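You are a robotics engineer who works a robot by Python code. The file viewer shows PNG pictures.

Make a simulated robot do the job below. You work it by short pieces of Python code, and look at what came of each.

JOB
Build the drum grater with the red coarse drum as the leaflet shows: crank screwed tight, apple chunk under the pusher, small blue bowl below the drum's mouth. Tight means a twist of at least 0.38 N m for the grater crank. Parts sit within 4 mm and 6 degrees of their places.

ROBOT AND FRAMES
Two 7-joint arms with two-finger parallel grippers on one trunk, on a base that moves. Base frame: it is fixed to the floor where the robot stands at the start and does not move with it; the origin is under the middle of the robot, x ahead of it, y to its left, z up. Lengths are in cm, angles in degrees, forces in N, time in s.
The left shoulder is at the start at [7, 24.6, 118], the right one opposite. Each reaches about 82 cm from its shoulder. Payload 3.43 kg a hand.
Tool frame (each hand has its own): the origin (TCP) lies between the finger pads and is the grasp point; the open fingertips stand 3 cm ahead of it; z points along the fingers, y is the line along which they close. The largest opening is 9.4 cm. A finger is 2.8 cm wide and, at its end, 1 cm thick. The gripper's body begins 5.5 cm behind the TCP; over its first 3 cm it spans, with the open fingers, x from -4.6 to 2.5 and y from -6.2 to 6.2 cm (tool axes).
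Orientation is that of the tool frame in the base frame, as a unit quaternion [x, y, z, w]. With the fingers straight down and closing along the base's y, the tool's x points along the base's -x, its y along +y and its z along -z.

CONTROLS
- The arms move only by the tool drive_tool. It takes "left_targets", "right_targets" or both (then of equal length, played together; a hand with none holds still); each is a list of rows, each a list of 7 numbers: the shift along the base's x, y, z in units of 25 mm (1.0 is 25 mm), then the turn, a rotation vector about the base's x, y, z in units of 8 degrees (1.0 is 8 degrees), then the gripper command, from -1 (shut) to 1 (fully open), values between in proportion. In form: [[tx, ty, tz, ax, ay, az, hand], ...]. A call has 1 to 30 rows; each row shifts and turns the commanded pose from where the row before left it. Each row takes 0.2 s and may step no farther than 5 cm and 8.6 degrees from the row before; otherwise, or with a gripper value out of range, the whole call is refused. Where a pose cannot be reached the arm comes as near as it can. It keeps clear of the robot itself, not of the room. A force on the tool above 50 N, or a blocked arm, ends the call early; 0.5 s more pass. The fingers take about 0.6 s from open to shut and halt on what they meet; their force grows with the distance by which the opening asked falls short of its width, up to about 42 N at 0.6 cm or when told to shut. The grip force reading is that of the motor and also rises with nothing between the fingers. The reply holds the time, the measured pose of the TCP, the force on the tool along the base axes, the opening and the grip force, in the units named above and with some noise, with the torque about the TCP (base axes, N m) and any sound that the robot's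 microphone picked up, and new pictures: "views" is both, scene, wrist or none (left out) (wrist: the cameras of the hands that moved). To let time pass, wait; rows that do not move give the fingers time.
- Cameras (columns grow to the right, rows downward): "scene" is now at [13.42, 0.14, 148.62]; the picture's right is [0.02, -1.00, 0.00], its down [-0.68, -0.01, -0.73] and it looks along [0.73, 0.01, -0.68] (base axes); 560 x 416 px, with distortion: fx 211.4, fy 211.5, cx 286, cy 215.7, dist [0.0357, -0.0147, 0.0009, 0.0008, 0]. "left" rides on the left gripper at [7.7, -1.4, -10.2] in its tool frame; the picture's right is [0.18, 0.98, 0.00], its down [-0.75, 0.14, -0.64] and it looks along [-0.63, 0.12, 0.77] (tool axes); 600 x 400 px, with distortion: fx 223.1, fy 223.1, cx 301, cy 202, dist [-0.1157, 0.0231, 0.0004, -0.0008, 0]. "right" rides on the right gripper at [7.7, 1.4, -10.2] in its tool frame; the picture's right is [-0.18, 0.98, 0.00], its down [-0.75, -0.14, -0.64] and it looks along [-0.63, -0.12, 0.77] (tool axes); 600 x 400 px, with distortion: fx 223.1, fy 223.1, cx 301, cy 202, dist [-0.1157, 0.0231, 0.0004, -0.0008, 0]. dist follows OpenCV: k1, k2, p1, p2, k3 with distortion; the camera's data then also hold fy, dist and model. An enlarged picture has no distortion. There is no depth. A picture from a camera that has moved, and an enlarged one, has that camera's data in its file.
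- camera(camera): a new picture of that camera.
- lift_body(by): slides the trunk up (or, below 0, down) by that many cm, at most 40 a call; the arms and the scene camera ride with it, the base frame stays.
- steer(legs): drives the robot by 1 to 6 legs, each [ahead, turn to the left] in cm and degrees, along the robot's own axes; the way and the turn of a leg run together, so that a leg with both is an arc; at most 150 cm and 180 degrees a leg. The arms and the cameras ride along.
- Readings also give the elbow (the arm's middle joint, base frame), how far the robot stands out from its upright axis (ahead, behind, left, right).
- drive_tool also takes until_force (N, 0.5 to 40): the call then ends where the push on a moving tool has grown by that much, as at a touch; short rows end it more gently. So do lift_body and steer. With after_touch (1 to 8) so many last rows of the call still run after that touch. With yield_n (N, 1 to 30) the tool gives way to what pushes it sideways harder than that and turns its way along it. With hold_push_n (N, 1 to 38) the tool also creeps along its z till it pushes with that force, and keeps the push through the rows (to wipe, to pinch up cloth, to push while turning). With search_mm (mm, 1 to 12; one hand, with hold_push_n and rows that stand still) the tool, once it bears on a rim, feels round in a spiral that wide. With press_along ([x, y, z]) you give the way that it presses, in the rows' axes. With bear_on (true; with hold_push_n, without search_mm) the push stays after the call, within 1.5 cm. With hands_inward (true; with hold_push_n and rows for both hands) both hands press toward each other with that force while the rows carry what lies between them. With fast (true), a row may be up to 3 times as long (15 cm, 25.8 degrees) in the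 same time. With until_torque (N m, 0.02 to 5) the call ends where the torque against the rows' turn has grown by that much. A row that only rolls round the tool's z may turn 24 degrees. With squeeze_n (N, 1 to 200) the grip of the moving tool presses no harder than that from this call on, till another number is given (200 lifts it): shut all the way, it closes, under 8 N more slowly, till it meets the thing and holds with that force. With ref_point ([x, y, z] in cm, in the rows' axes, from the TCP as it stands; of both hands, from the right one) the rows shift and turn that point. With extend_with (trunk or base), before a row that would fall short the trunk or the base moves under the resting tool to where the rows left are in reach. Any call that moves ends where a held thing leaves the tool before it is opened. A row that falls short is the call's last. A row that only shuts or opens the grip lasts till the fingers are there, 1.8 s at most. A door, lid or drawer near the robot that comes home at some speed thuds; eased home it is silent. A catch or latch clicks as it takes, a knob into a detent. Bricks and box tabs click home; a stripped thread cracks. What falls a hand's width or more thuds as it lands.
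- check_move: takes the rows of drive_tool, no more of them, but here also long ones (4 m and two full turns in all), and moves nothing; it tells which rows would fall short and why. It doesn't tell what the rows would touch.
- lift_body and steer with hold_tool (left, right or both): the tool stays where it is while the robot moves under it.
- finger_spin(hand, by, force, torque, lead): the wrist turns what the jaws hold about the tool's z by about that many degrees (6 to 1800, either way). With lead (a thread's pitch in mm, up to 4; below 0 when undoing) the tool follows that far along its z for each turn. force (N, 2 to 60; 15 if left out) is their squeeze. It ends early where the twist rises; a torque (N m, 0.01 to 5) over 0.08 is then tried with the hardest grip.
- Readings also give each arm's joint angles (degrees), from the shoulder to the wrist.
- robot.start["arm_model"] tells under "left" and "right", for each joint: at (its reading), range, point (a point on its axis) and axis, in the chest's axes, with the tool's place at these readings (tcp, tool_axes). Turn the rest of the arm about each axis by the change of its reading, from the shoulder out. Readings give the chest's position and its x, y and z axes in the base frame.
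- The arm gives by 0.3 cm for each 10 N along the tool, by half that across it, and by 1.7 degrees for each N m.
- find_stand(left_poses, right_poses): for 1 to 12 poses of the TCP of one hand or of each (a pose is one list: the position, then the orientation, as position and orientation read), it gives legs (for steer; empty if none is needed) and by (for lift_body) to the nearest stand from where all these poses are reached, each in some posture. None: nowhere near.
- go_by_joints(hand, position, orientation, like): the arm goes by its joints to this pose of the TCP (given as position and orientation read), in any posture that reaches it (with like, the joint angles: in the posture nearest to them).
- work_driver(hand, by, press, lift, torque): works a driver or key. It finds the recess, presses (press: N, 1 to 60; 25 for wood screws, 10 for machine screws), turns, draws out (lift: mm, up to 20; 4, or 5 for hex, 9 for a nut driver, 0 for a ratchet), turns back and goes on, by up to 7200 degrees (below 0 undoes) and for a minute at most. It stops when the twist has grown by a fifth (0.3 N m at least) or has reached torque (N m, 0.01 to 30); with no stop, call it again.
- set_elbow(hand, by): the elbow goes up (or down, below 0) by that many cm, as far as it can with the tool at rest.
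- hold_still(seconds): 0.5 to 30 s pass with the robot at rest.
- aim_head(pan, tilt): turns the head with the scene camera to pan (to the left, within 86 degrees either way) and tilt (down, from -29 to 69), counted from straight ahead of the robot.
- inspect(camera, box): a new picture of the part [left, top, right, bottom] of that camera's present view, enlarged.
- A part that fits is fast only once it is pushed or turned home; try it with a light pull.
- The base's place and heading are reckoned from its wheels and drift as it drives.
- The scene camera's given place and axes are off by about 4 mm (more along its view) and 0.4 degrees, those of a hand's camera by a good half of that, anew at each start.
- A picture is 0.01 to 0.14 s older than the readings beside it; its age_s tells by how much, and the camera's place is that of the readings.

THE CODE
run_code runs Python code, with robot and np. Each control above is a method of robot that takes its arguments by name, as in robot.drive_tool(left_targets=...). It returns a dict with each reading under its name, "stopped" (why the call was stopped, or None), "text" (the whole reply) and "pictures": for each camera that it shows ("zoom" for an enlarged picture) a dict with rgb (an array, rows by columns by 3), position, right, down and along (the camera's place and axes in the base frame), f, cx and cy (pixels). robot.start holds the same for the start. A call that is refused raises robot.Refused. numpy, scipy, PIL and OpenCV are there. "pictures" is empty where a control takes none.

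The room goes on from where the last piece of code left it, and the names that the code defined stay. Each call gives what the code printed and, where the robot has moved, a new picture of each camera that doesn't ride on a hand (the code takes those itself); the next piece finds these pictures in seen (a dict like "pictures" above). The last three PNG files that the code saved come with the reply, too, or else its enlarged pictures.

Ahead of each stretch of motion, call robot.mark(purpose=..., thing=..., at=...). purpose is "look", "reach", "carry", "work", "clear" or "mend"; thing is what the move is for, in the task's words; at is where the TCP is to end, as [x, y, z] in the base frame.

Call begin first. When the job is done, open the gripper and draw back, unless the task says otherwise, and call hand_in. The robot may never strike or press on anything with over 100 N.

Request:
begin()

```text
The code runs in /workdir/runs/start0.
time: 0.0
left_position: [54.43, 24.02, 114.07]
left_orientation: [0.0, 1.0, 0.0, 0.0]
left_contact_force: [-0.1, -0.1, 0.0]
left_wrist_torque: [0.01, 0.01, -0.02]
left_opening: 9.42
left_grasp_force: 0.1
left_joint angles: [153.5, 8.1, 8.9, 86.1, 11.3, -81.5, 32.2]
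left_elbow: [22.17, 28.21, 142.51]
right_position: [39.8, -14.91, 113.57]
right_orientation: [0.0, 1.0, 0.0, 0.0]
right_contact_force: [-0.3, 0.7, 0.8]
right_wrist_torque: [0.03, -0.03, 0.0]
right_opening: 9.4
right_grasp_force: 0.0
right_joint angles: [145.8, 43.3, 56.0, 118.8, 97.9, 97.4, -149.3]
right_elbow: [21.28, -42.61, 135.93]
trunk travel left (down, up): [-76.0, 8.0]
robot x, y, heading: [0.24, -0.01, -0.0]
stands out: [60.2, 27.2, 34.0, 50.2]
chest position: [0.03, -0.04, 118.0]
chest axes: [[1.0, 0.0, -0.0001], [0.0, 1.0, 0.0], [0.0001, 0.0, 1.0]]
head pan, tilt: [1.0, 42.8]
at 0 s; pictures: scene
```

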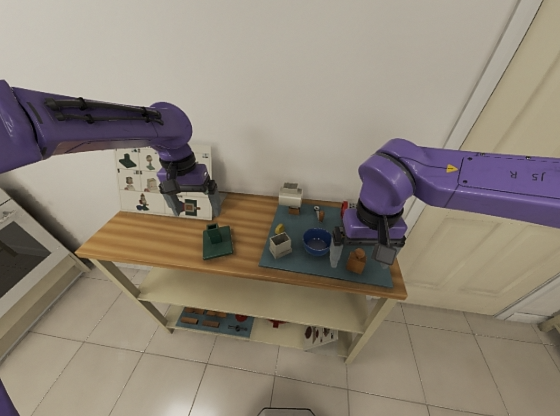

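```python
from PIL import Image
import json
def save(p,name):
    Image.fromarray(np.asarray(p['rgb']).astype(np.uint8)).save(name)
print(robot.start.keys())
print(robot.start['arm_model'])
r=robot.inspect(camera='scene',box=[110,135,230,225]); z1=r['pictures']['zoom']; save(z1,'z1.png'); print(r['text']); print({k:v for k,v in z1.items() if k!='rgb'}, z1['rgb'].shape)
r=robot.inspect(camera='scene',box=[250,175,410,295]); z2=r['pictures']['zoom']; save(z2,'z2.png')
r=robot.camera(camera='left'); l0=r['pictures']['left']; save(l0,'l0.png'); print({k:v for k,v in l0.items() if k!='rgb'})
```

```text
dict_keys(['stopped', 'text', 'time', 'left_position', 'left_orientation', 'left_contact_force', 'left_wrist_torque', 'left_opening', 'left_grasp_force', 'left_joint angles', 'left_elbow', 'right_position', 'right_orientation', 'right_contact_force', 'right_wrist_torque', 'right_opening', 'right_grasp_force', 'right_joint angles', 'right_elbow', 'trunk travel left (down, up)', 'robot x, y, heading', 'stands out', 'chest position', 'chest axes', 'head pan, tilt', 'pictures', 'arm_model'])
{'left': {'at': [153.5, 8.11, 8.93, 86.14, 11.31, -81.52, 32.18], 'range': [[-66.0, 170.0], [-23.0, 147.0], [-147.0, 147.0], [2.0, 144.0], [-164.0, 164.0], [-164.0, 164.0], [-172.0, 172.0]], 'point': [[6.98, 17.71, 0.01], [6.98, 24.63, 0.01], [10.82, 25.86, 7.7], [22.42, 28.26, 24.41], [33.41, 27.17, 23.26], [54.38, 23.9, 15.06], [54.38, 23.9, 9.56]], 'axis': [[0.0, -1.0, 0.0], [-0.895, 0.0, 0.4461], [-0.4416, -0.1411, -0.886], [0.0767, 0.978, -0.194], [-0.9216, 0.1438, 0.3605], [-0.4615, -0.7328, 0.5], [-0.0002, -0.0001, 1.0]], 'slides': [False, False, False, False, False, False, False], 'tcp': [54.38, 23.9, -3.94], 'tool_axes': [[-1.0, 0.0002, -0.0002], [0.0002, 1.0, 0.0001], [0.0002, 0.0001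, -1.0]]}, 'right': {'at': [145.83, 43.3, 55.97, 118.78, 97.93, 97.41, -149.26], 'range': [[-66.0, 170.0], [-23.0, 147.0], [-147.0, 147.0], [2.0, 144.0], [-164.0, 164.0], [-164.0, 164.0], [-172.0, 172.0]], 'point': [[6.98, -17.7, 0.01], [6.98, -24.63, 0.01], [10.53, -30.58, 5.24], [21.14, -42.69, 17.91], [28.55, -34.42, 18.06], [39.67, -14.89, 14.57], [39.67, -14.89, 9.07]], 'axis': [[0.0, -1.0, 0.0], [0.8274, 0.0, -0.5616], [0.4087, -0.6858, 0.6022], [-0.4702, 0.4073, 0.783], [0.4888, 0.8588, -0.1532], [-0.4419, 0.7447, -0.5002], [0.0004, 0.0002, -1.0]], 'slides': [False, False, False, False, False, False, False], 'tcp': [39.67, -14.89, -4.43], 'tool_axes': [[-1.0, 0.0006, -0.0004], [0.0006, 1.0, 0.0002], [0.0004, 0.0002, -1.0]]}}
4.62 times; it has an f, cx and cy of its own
{'position': array([1.3420e+01, 1.4000e-01, 1.4862e+02]), 'right': array([ 0.0169, -0.9999,  0.    ]), 'down': array([-0.6788, -0.0115, -0.7342]), 'along': array([ 0.7341,  0.0124, -0.6789]), 'f': 977.2, 'cx': 809.1, 'cy': 370.8, 'age_s': 0.033} (414, 560, 3)
{'position': array([ 46.76,  22.46, 124.44]), 'right': array([-0.1849,  0.9827,  0.0016]), 'down': array([0.7532, 0.1406, 0.6426]), 'along': array([ 0.6313,  0.12  , -0.7662]), 'f': 223.1, 'cx': 301.0, 'cy': 202.0, 'fy': 223.1, 'dist': array([-0.1157,  0.0231,  0.0004, -0.0008,  0.    ]), 'model': 'radial', 'age_s': 0.024}
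at 0 s; pictures: z1.png, z2.png, l0.png
```

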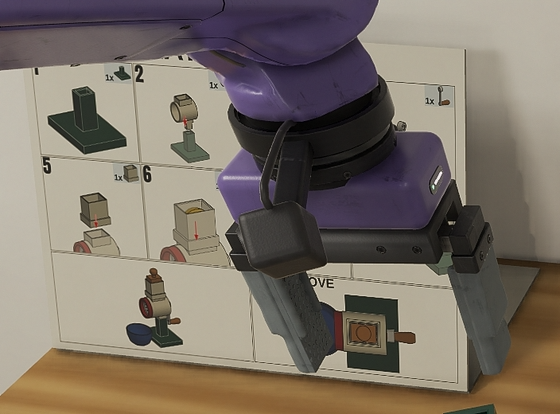

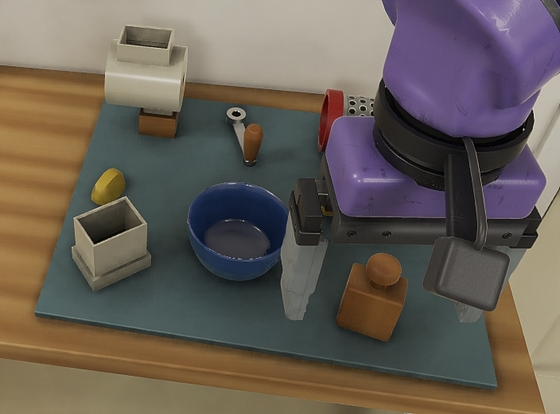

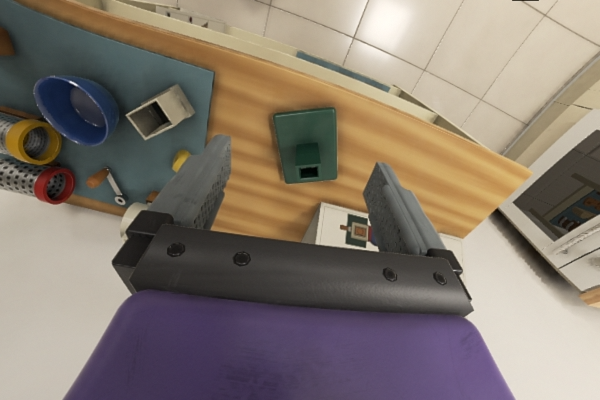

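```python
r=robot.camera(camera='right'); r0=r['pictures']['right']; save(r0,'r0.png'); print({k:v for k,v in r0.items() if k!='rgb'})
r=robot.inspect(camera='scene',box=[112,140,182,195]); save(r['pictures']['zoom'],'z1.png')
r=robot.inspect(camera='scene',box=[160,285,350,365]); save(r['pictures']['zoom'],'z2.png')
s0=robot.camera(camera='scene')['pictures']['scene']; print({k:v for k,v in s0.items() if k!='rgb'})
```

```text
{'position': array([ 32.1 , -13.37, 123.75]), 'right': array([1.847e-01, 9.828e-01, 7.000e-04]), 'down': array([ 0.754 , -0.1422,  0.6413]), 'along': array([ 0.6304, -0.1179, -0.7673]), 'f': 223.1, 'cx': 301.0, 'cy': 202.0, 'fy': 223.1, 'dist': array([-0.1157,  0.0231,  0.0004, -0.0008,  0.    ]), 'model': 'radial', 'age_s': 0.04}
{'position': array([1.3420e+01, 1.4000e-01, 1.4862e+02]), 'right': array([ 0.0169, -0.9999,  0.    ]), 'down': array([-0.6788, -0.0115, -0.7342]), 'along': array([ 0.7341,  0.0124, -0.6789]), 'f': 211.4, 'cx': 286.0, 'cy': 215.7, 'fy': 211.5, 'dist': array([ 0.0357, -0.0147,  0.0009,  0.0008,  0.    ]), 'model': 'radial', 'age_s': 0.033}
at 0 s; pictures: r0.png, z1.png, z2.png
```

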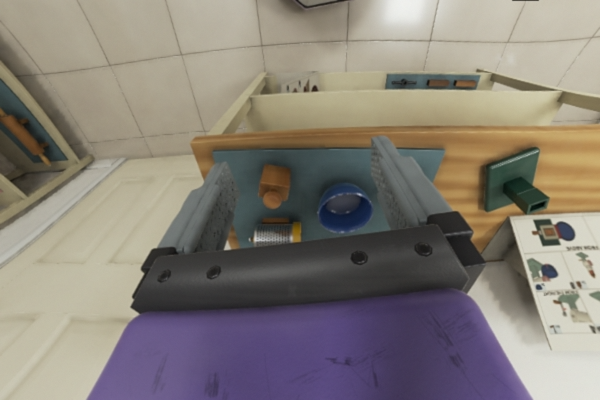

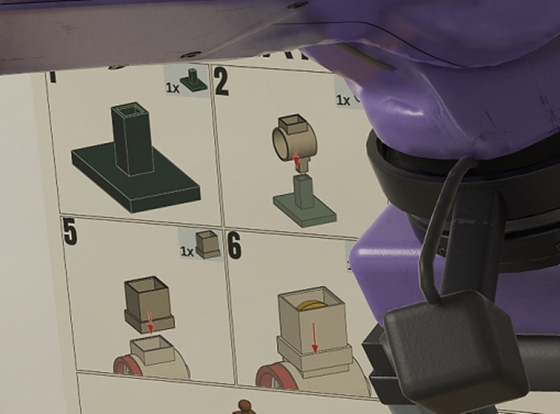

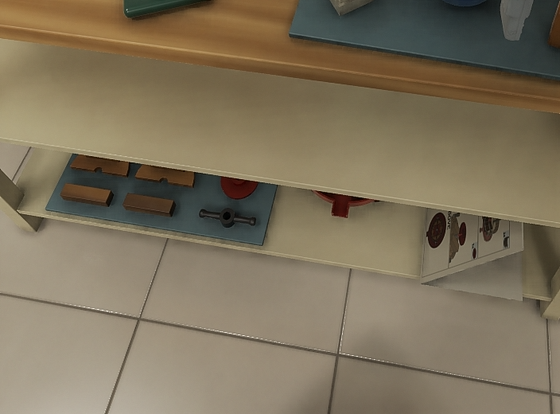

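```python
r=robot.inspect(camera='right',box=[500,210,600,355]); zr=r['pictures']['zoom']; Image.fromarray(zr['rgb']).rotate(180).resize((zr['rgb'].shape[1]*2,zr['rgb'].shape[0]*2),Image.LANCZOS).save('z1.png'); print(r['text'],zr['rgb'].shape)
r=robot.inspect(camera='left',box=[0,60,210,230]); zl=r['pictures']['zoom']; Image.fromarray(zl['rgb']).resize((zl['rgb'].shape[1]*2,zl['rgb'].shape[0]*2),Image.LANCZOS).save('z2.png'); print(r['text'])
r=robot.inspect(camera='left',box=[256,100,356,190]); zl2=r['pictures']['zoom']; save(zl2,'z3.png'); print(r['text'])
```

```text
2.33 times; it has an f, cx and cy of its own (396, 600, 3)
2.01 times; it has an f, cx and cy of its own
4.24 times; it has an f, cx and cy of its own
at 0 s; pictures: z1.png, z2.png, z3.png
```

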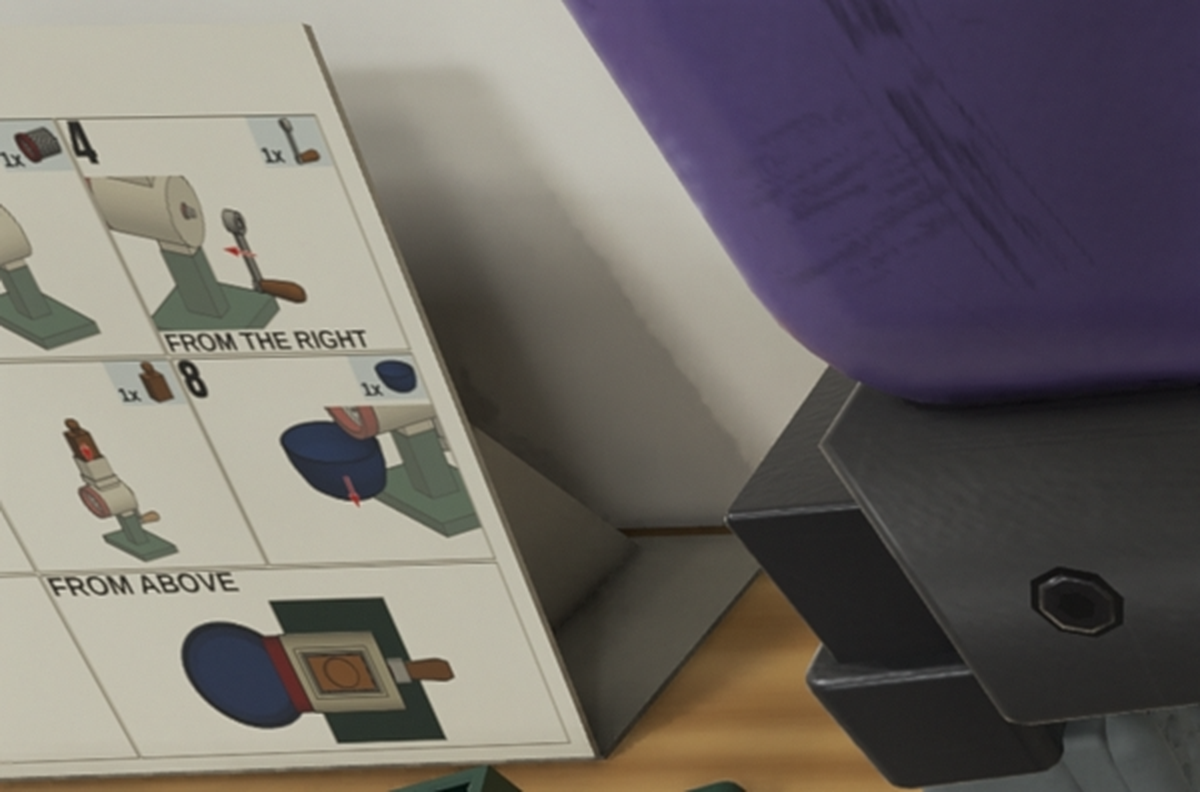

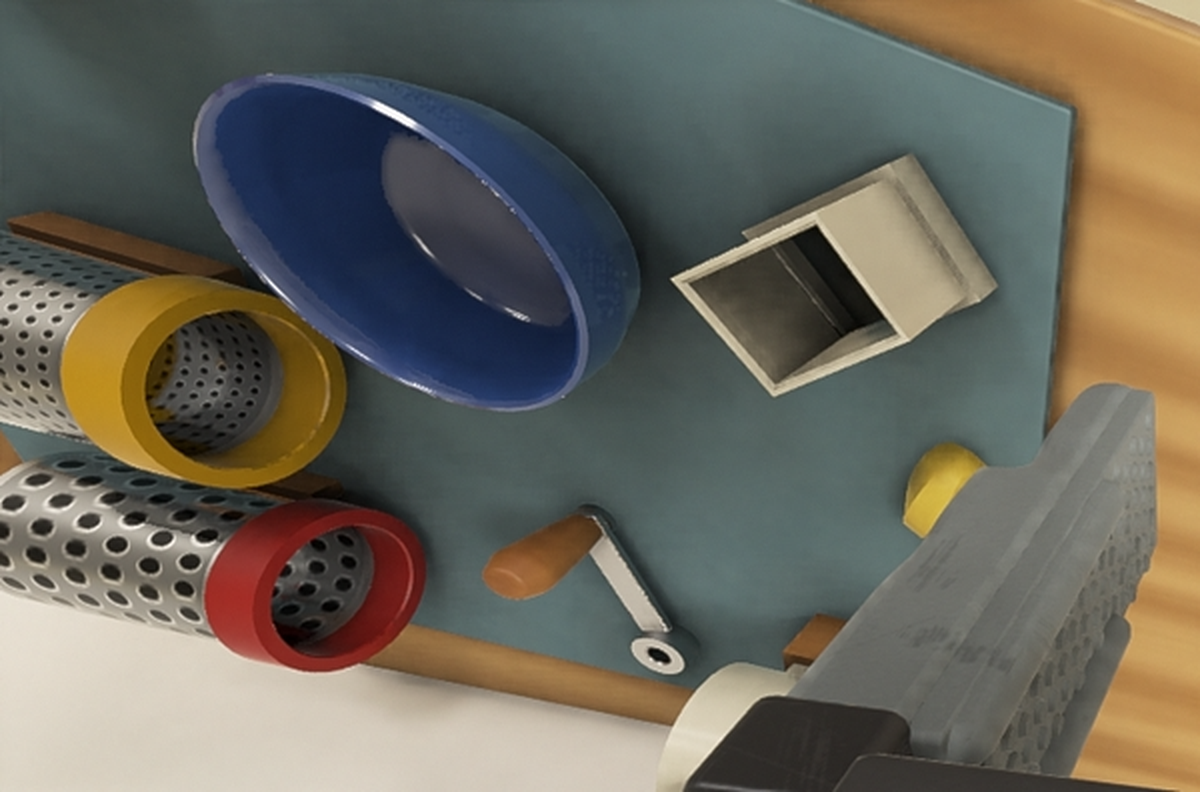

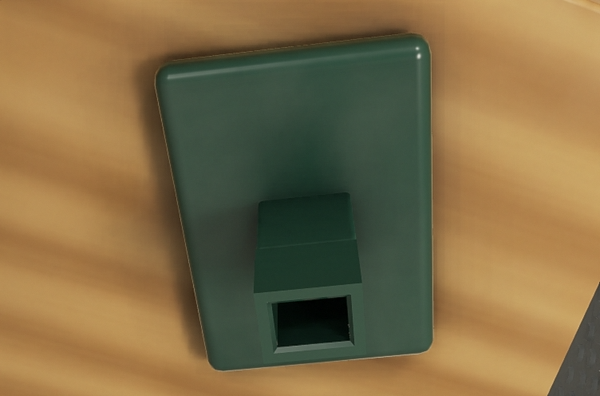

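```python
import cv2
def zoom(cam,box,name=None,rot=False,sc=1):
    r=robot.inspect(camera=cam,box=list(box)); z=r['pictures']['zoom']
    if name:
        im=Image.fromarray(z['rgb'])
        if rot: im=im.rotate(180)
        if sc!=1: im=im.resize((int(im.width*sc),int(im.height*sc)),Image.LANCZOS)
        im.save(name)
    return z
a=zoom('right',[520,270,600,330],'z1.png',True,2)
b=zoom('right',[520,212,600,272],'z2.png',True,2)
c=zoom('scene',[122,186,166,219],'z3.png',False,2)
```

```text
at 0 s; pictures: z1.png, z2.png, z3.png
```

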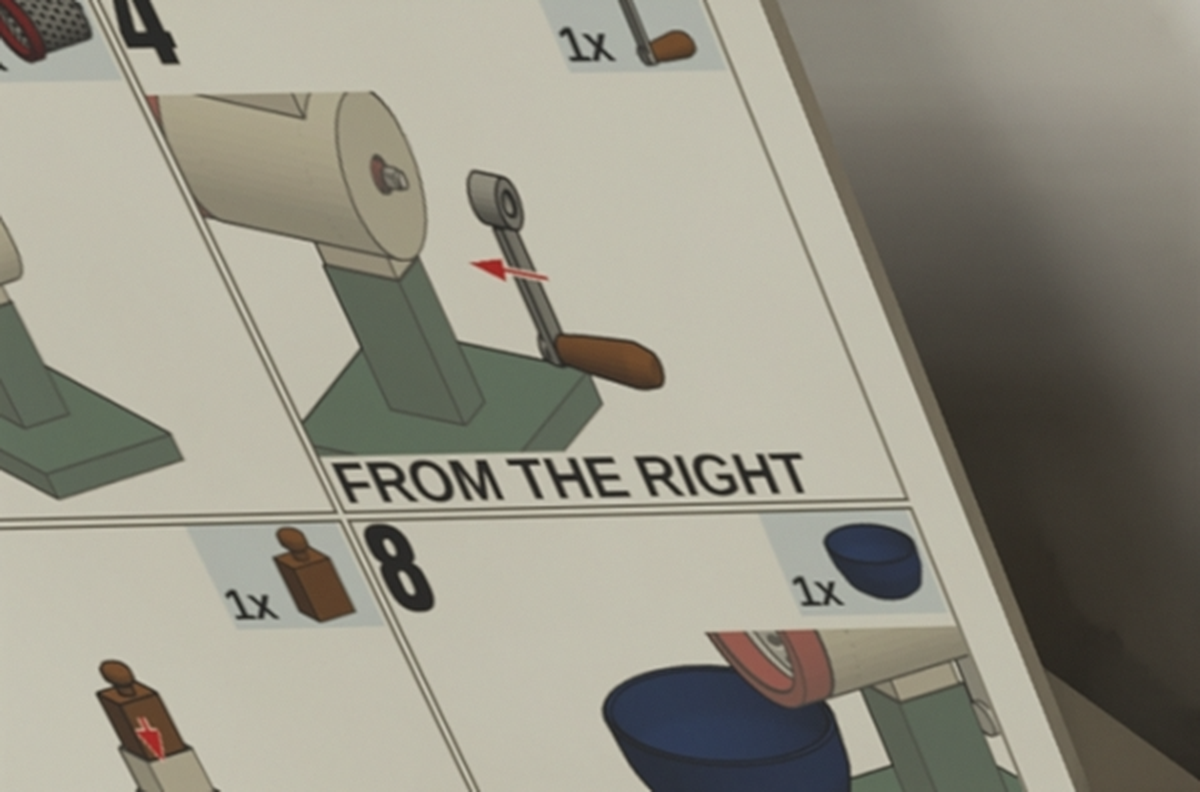

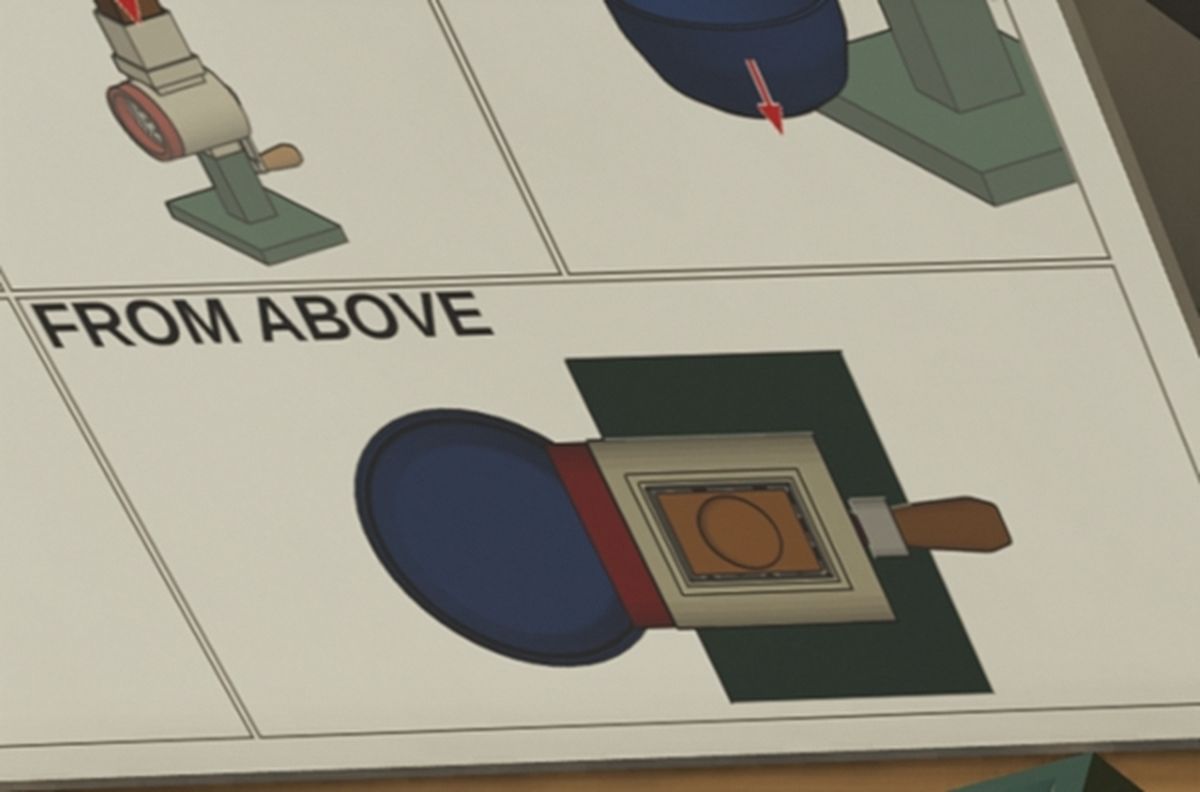

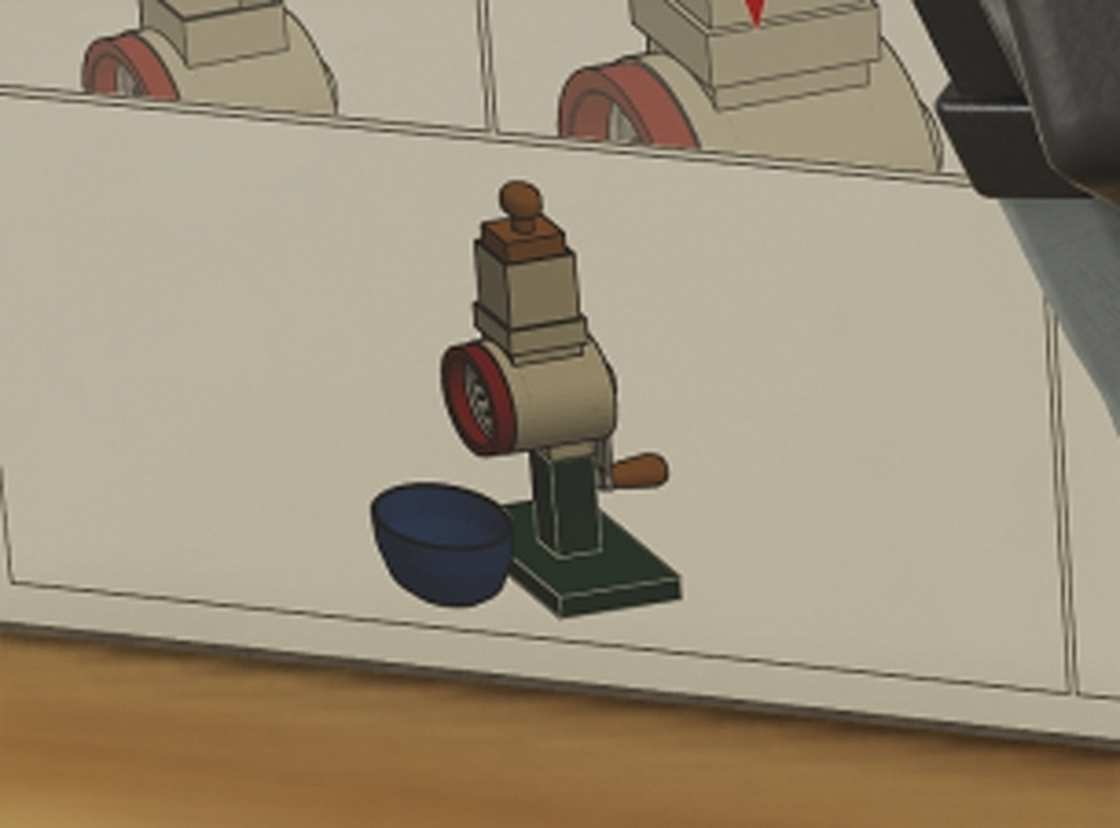

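```python
from scipy.spatial.transform import Rotation as Rot
from scipy.optimize import least_squares
np.set_printoptions(precision=2,suppress=True,linewidth=160)
def ray(p,u,v):
    f=p['f']; fy=p.get('fy',f)
    if 'dist' in p and p['dist'] is not None:
        K=np.array([[f,0,p['cx']],[0,fy,p['cy']],[0,0,1.]])
        x,y=cv2.undistortPoints(np.array([[[u,v]]],float),K,np.array(p['dist'],float)).ravel()
    else:
        x=(u-p['cx'])/f; y=(v-p['cy'])/fy
    d=np.array(p['right'])*x+np.array(p['down'])*y+np.array(p['along'])
    return np.array(p['position'],float), d/np.linalg.norm(d)
def proj(p,P):
    P=np.atleast_2d(np.array(P,float))-np.array(p['position'])
    c=np.stack([P@np.array(p['right']),P@np.array(p['down']),P@np.array(p['along'])],1)
    f=p['f']; fy=p.get('fy',f)
    x=c[:,0]/c[:,2]; y=c[:,1]/c[:,2]
    if 'dist' in p and p['dist'] is not None:
        k1,k2,p1,p2,k3=p['dist']; r2=x*x+y*y; s=1+k1*r2+k2*r2*r2+k3*r2**3
        x,y=x*s+2*p1*x*y+p2*(r2+2*x*x), y*s+p1*(r2+2*y*y)+2*p2*x*y
    return np.stack([f*x+p['cx'],fy*y+p['cy']],1)
def onz(p,u,v,z):
    o,d=ray(p,u,v); return o+d*(z-o[2])/d[2]
def tri(*obs):
    A=np.zeros((3,3));b=np.zeros(3); rs=[ray(*o) for o in obs]
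    for o,d in rs:
        M=np.eye(3)-np.outer(d,d);A+=M;b+=M@o
    P=np.linalg.solve(A,b)
    return P,[round(float(np.linalg.norm(np.cross(P-o,d))),2) for o,d in rs]
bs=zoom('scene',[190,220,246,262],'z1.png',False,2)
br=zoom('right',[470,140,570,220],'z2.png',False,2)
Image.fromarray(zl2['rgb']).resize((1200,792),Image.LANCZOS).save('z3.png')
print(bs['rgb'].shape,br['rgb'].shape,zl2['rgb'].shape)
```

```text
(414, 560, 3) (396, 600, 3) (396, 600, 3)
at 0 s; pictures: z1.png, z2.png, z3.png
```

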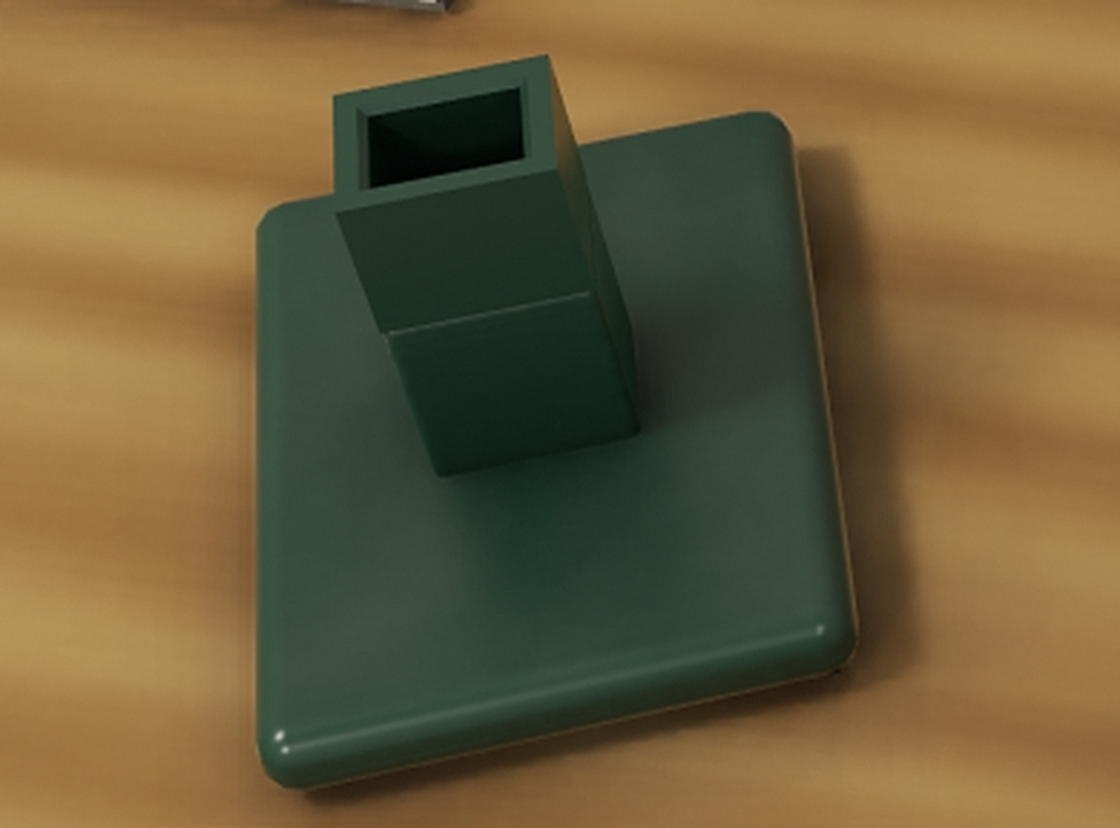

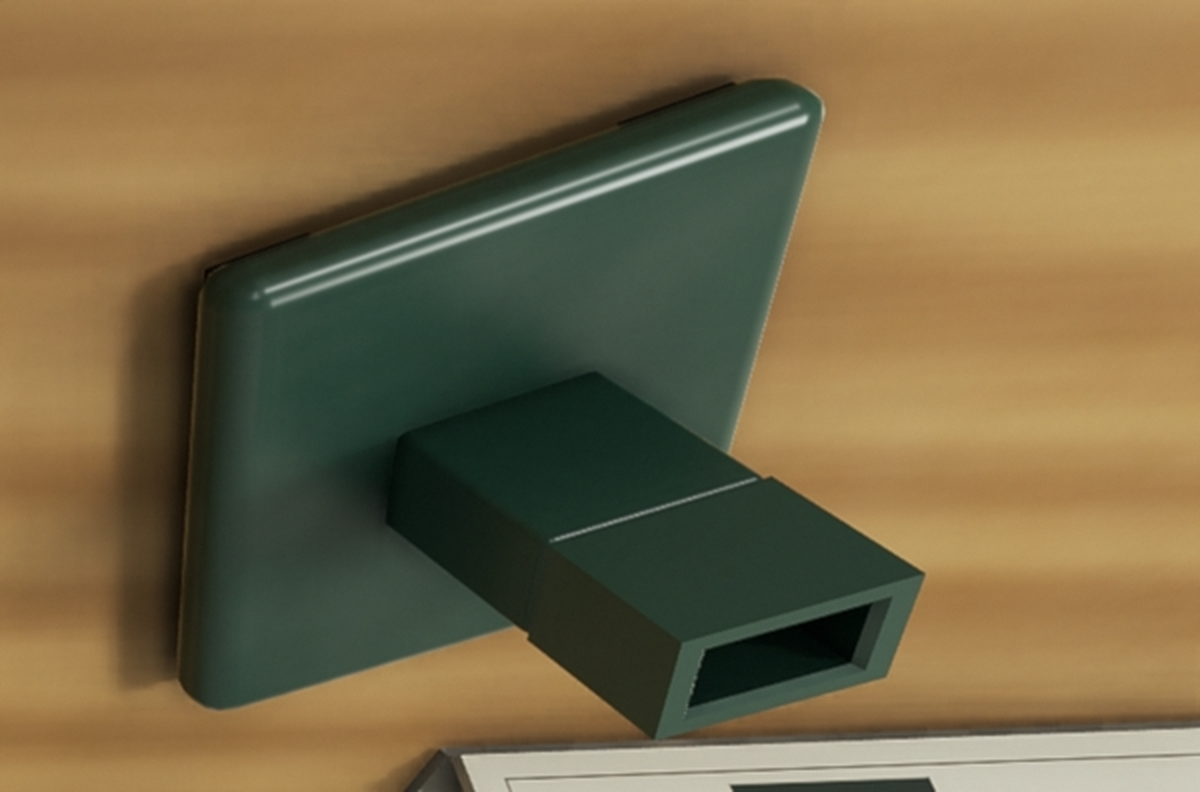

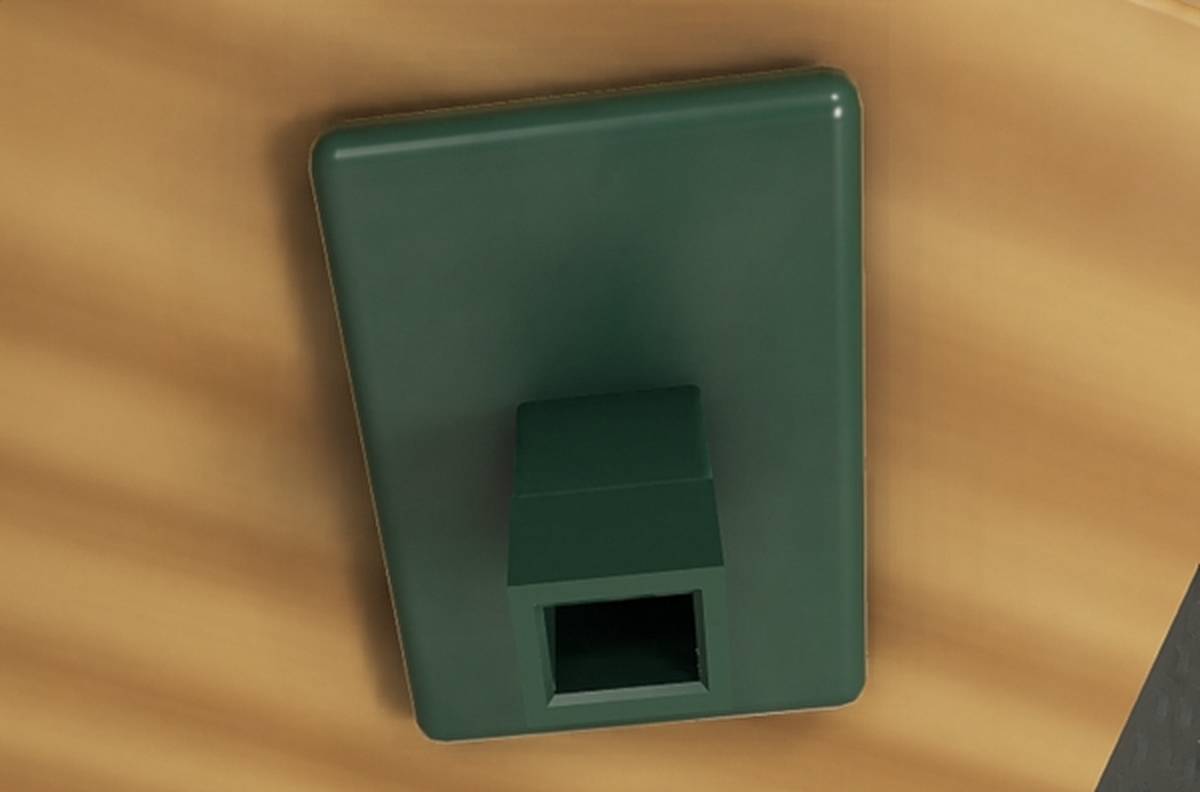

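```python
def h(p,u,v,s=2): return (p,(u+.5)/s-.5,(v+.5)/s-.5)
pts={'nl':[(bs,335,212),(br,925,573),(zl2,724,566)],'nr':[(bs,557,168),(br,681,643),(zl2,508,586)],'fr':[(bs,549,54),(br,655,740),(zl2,526,725)],'fl':[(bs,333,96),(br,887,677),(zl2,733,708)],
'bot nl':[(bs,440,478),(br,596,371),(zl2,700,384)],'bot nr':[(bs,640,433),(br,398,435),(zl2,517,403)],
'mid nl':[(bs,383,334),(br,770,476),(zl2,714,478)],
'in nl':[(bs,359,192),(br,892,597),(zl2,703,589)],'in fl':[(bs,357,108),(br,868,669),(zl2,709,691)],'in fr':[(bs,527,78),(br,683,719),(zl2,546,706)]}
for k,v in pts.items(): print(k,*tri(*[h(*o) for o in v]))
hs=zoom('scene',[264,178,320,220],'z1.png',False,2)
a=zoom('scene',[300,195,356,237],'z2.png',False,2)
b=zoom('scene',[256,218,312,260],'z3.png',False,2)
cs_,hop_s=a,b
```

```text
nl [63.03 28.44 95.23] [0.13, 0.09, 0.19]
nr [64.15 24.79 95.22] [0.1, 0.1, 0.18]
fr [66.99 25.64 95.25] [0.09, 0.09, 0.15]
fl [65.91 29.33 95.23] [0.14, 0.1, 0.18]
bot nl [63.08 28.4  87.9 ] [0.18, 0.12, 0.27]
bot nr [64.16 24.83 87.93] [0.13, 0.1, 0.23]
mid nl [63.03 28.43 92.01] [0.17, 0.1, 0.24]
in nl [63.57 28.18 95.21] [0.13, 0.12, 0.2]
in fl [65.6  28.8  95.25] [0.14, 0.09, 0.16]
in fr [66.48 25.94 95.2 ] [0.1, 0.09, 0.12]
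at 0 s; pictures: z1.png, z2.png, z3.png
```

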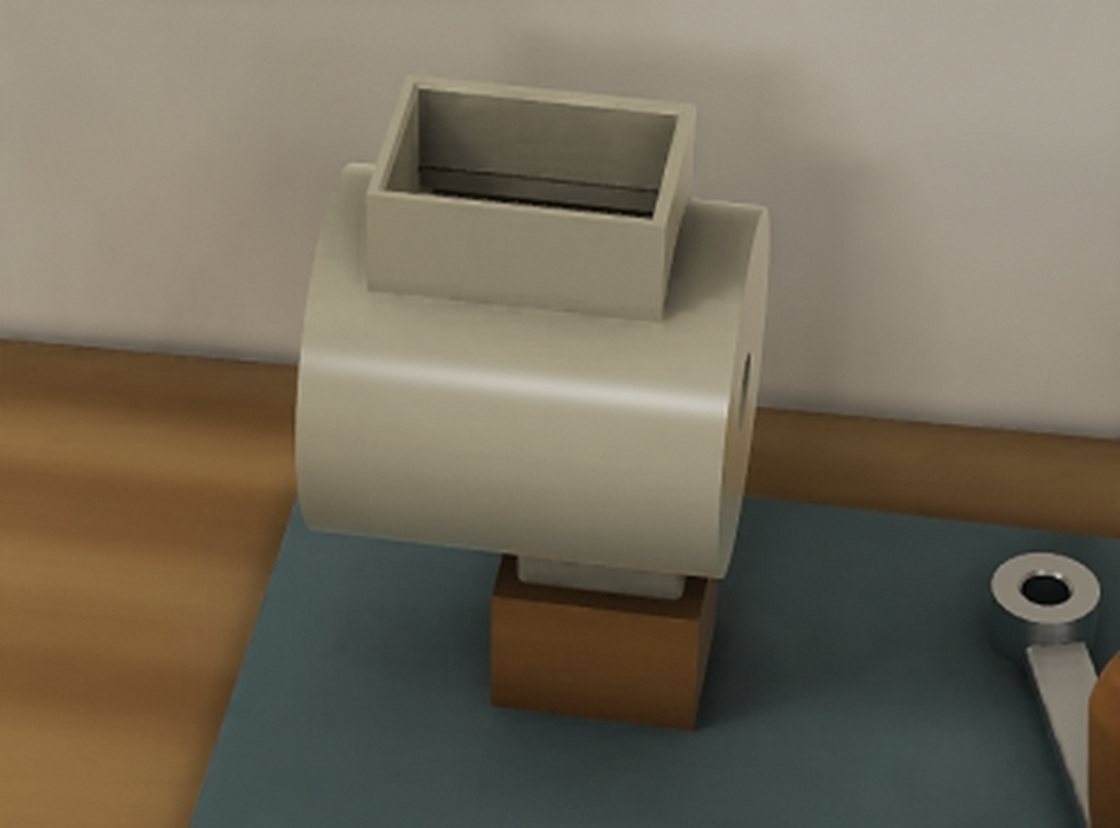

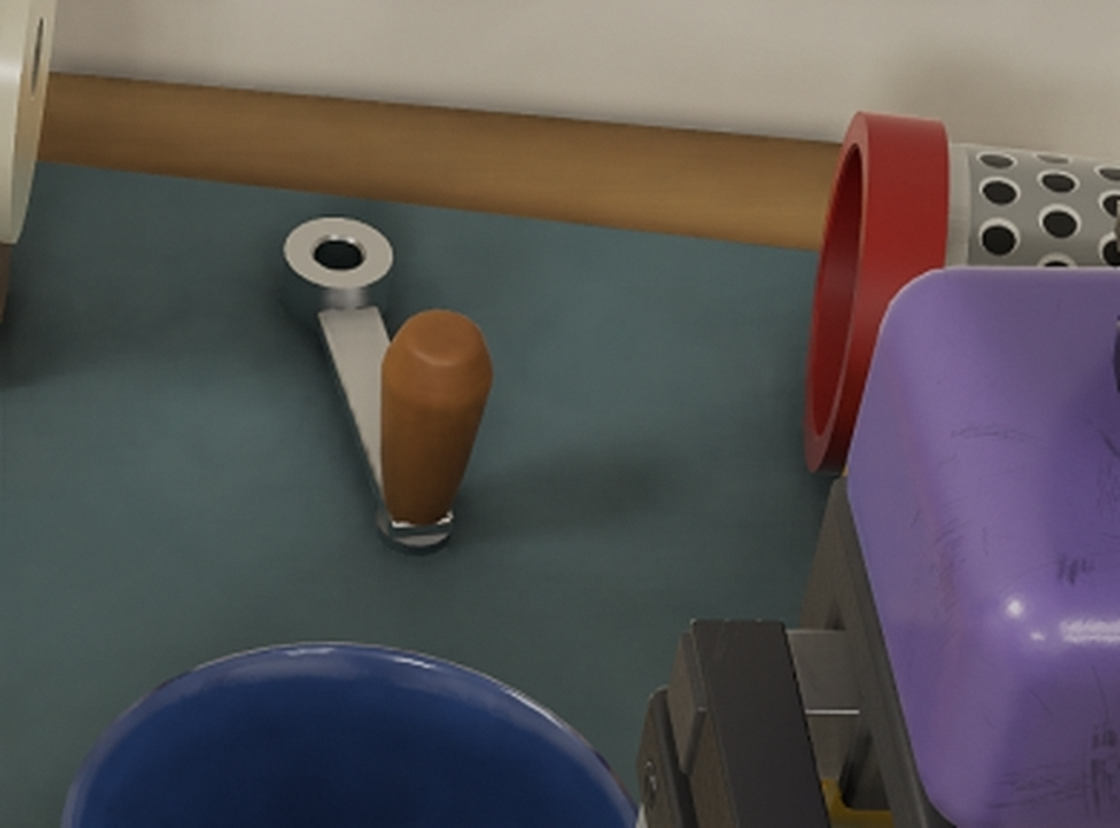

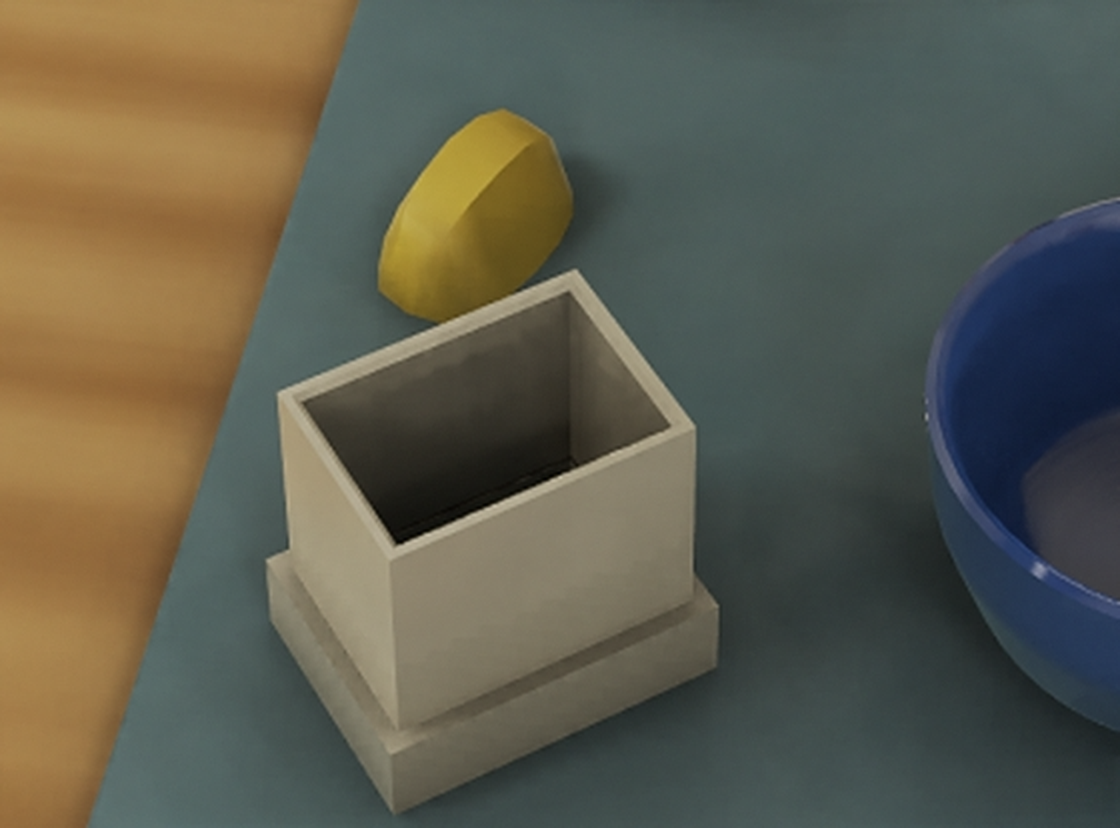

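```python
hop_l=zoom('left',[120,78,220,150],'z1.png',False,2)
cr_l=zoom('left',[75,155,175,222],'z2.png',False,2)
dr_l=zoom('left',[0,130,90,210],'z3.png',False,2)
```

```text
at 0 s; pictures: z1.png, z2.png, z3.png
```

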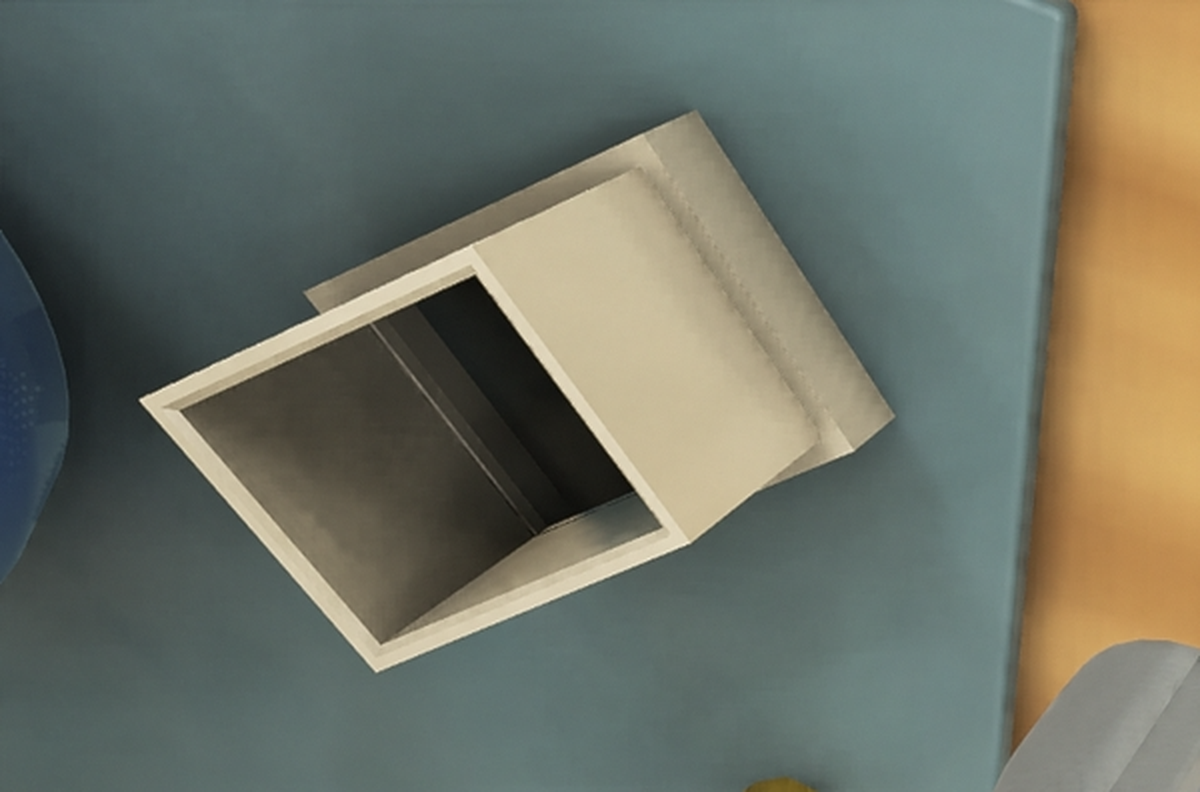

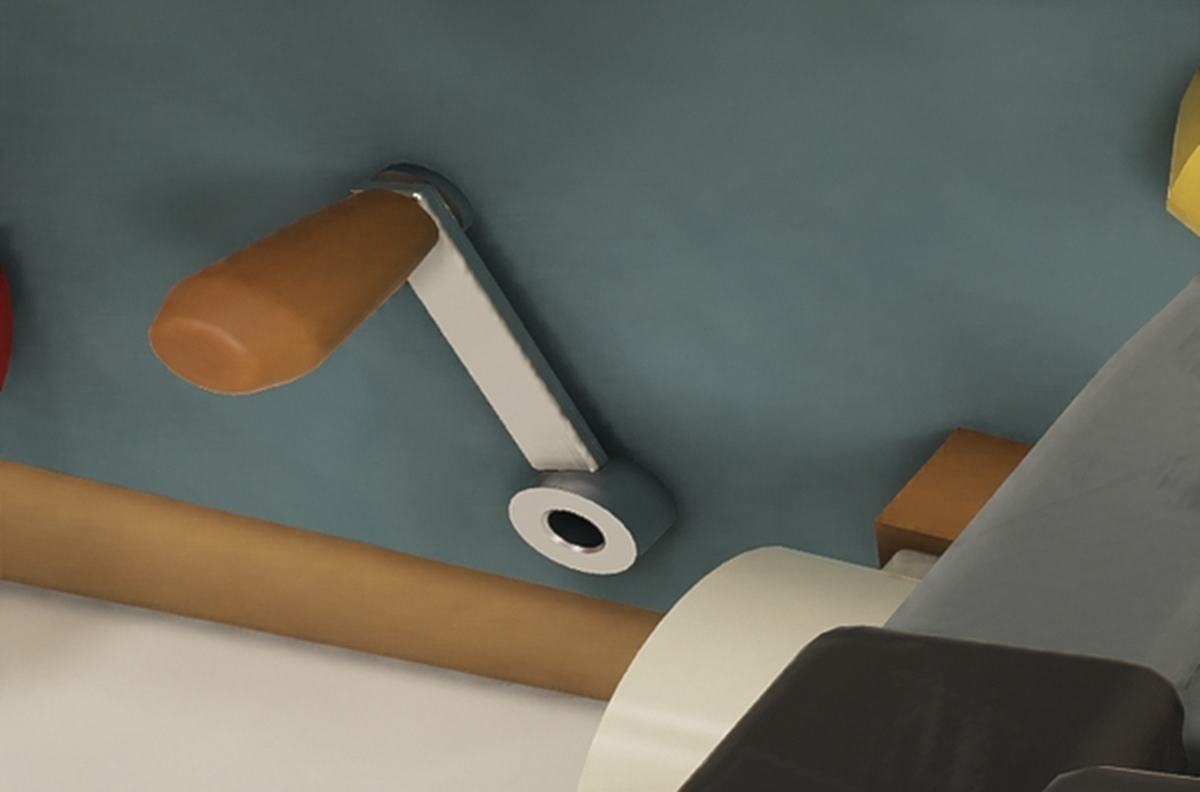

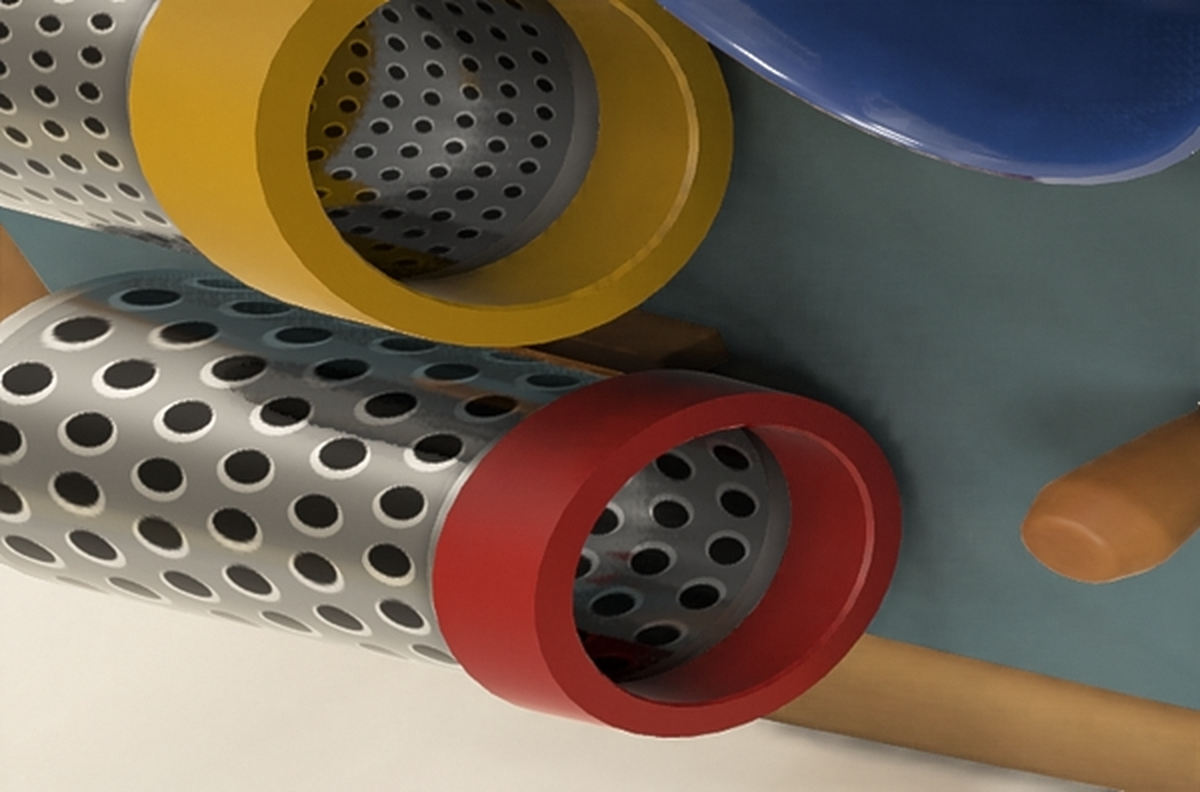

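```python
pts={'hop top near':[(hop_s,393,559),(hop_l,473,244)],'hop top right':[(hop_s,695,427),(hop_l,139,400)],'hop top far':[(hop_s,575,269),(hop_l,377,673)],'hop top left':[(hop_s,278,393),(hop_l,690,543)],
'hop bot near':[(hop_s,394,814),(hop_l,696,110)],'hop bot left':[(hop_s,270,616),(hop_l,895,416)],'hop skirt left':[(hop_s,266,559),(hop_l,853,451)],'hop skirt right':[(hop_s,719,606),(hop_l,304,292)],'hop skirt near':[(hop_s,391,754),(hop_l,644,135)],
'hub top':[(cs_,339,253),(cr_l,573,530)],'handle top':[(cs_,444,338),(cr_l,203,349)],
'block top nr':[(hs,700,617),(cr_l,875,521)],'block bot nr':[(hs,695,729),(cr_l,960,428)],}
for k,v in pts.items(): print(k,*tri(*[h(*o) for o in v]))
for n,(u,v) in {'tab nl':(75,255),'tab nr':(406,296),'tab fl':(120,211),'tab far':(250,194),'leaf r':(212,221),'leaf l':(121,211),'leaf back':(226,193)}.items(): print(n,onz(s0,u,v,86))
a=zoom('scene',[330,238,386,280],'z1.png',False,2); pu_s=a
pu_r=zoom('right',[230,155,330,255],'z2.png',False,2)
bo_r=zoom('right',[300,175,400,242],'z3.png',False,2)
```

```text
hop top near [57.6   4.42 93.8 ] [0.15, 0.15]
hop top right [60.56 -0.66 93.89] [0.09, 0.09]
hop top far [64.31  1.47 93.83] [0.07, 0.07]
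hop top left [61.32  6.58 93.78] [0.09, 0.09]
hop bot near [57.12  4.6  87.31] [0.14, 0.14]
hop bot left [61.43  7.12 87.35] [0.16, 0.16]
hop skirt left [61.46  7.08 89.03] [0.12, 0.12]
hop skirt right [60.48 -1.15 89.08] [0.12, 0.12]
hop skirt near [57.14  4.59 89.04] [0.14, 0.14]
hub top [ 83.43 -12.    88.62] [0.08, 0.08]
handle top [ 75.96 -13.03  92.73] [0.13, 0.13]
block top nr [80.25 -4.19 90.4 ] [0.11, 0.11]
block bot nr [80.34 -4.22 87.12] [0.09, 0.09]
tab nl [59.26 76.47 86.  ]
tab nr [ 45.6  -36.05  86.  ]
tab fl [83.02 74.52 86.  ]
tab far [96.5 19.2 86. ]
leaf r [77.31 32.56 86.  ]
leaf l [83.02 74.08 86.  ]
leaf back [97.09 31.1  86.  ]
at 0 s; pictures: z1.png, z2.png, z3.png
```

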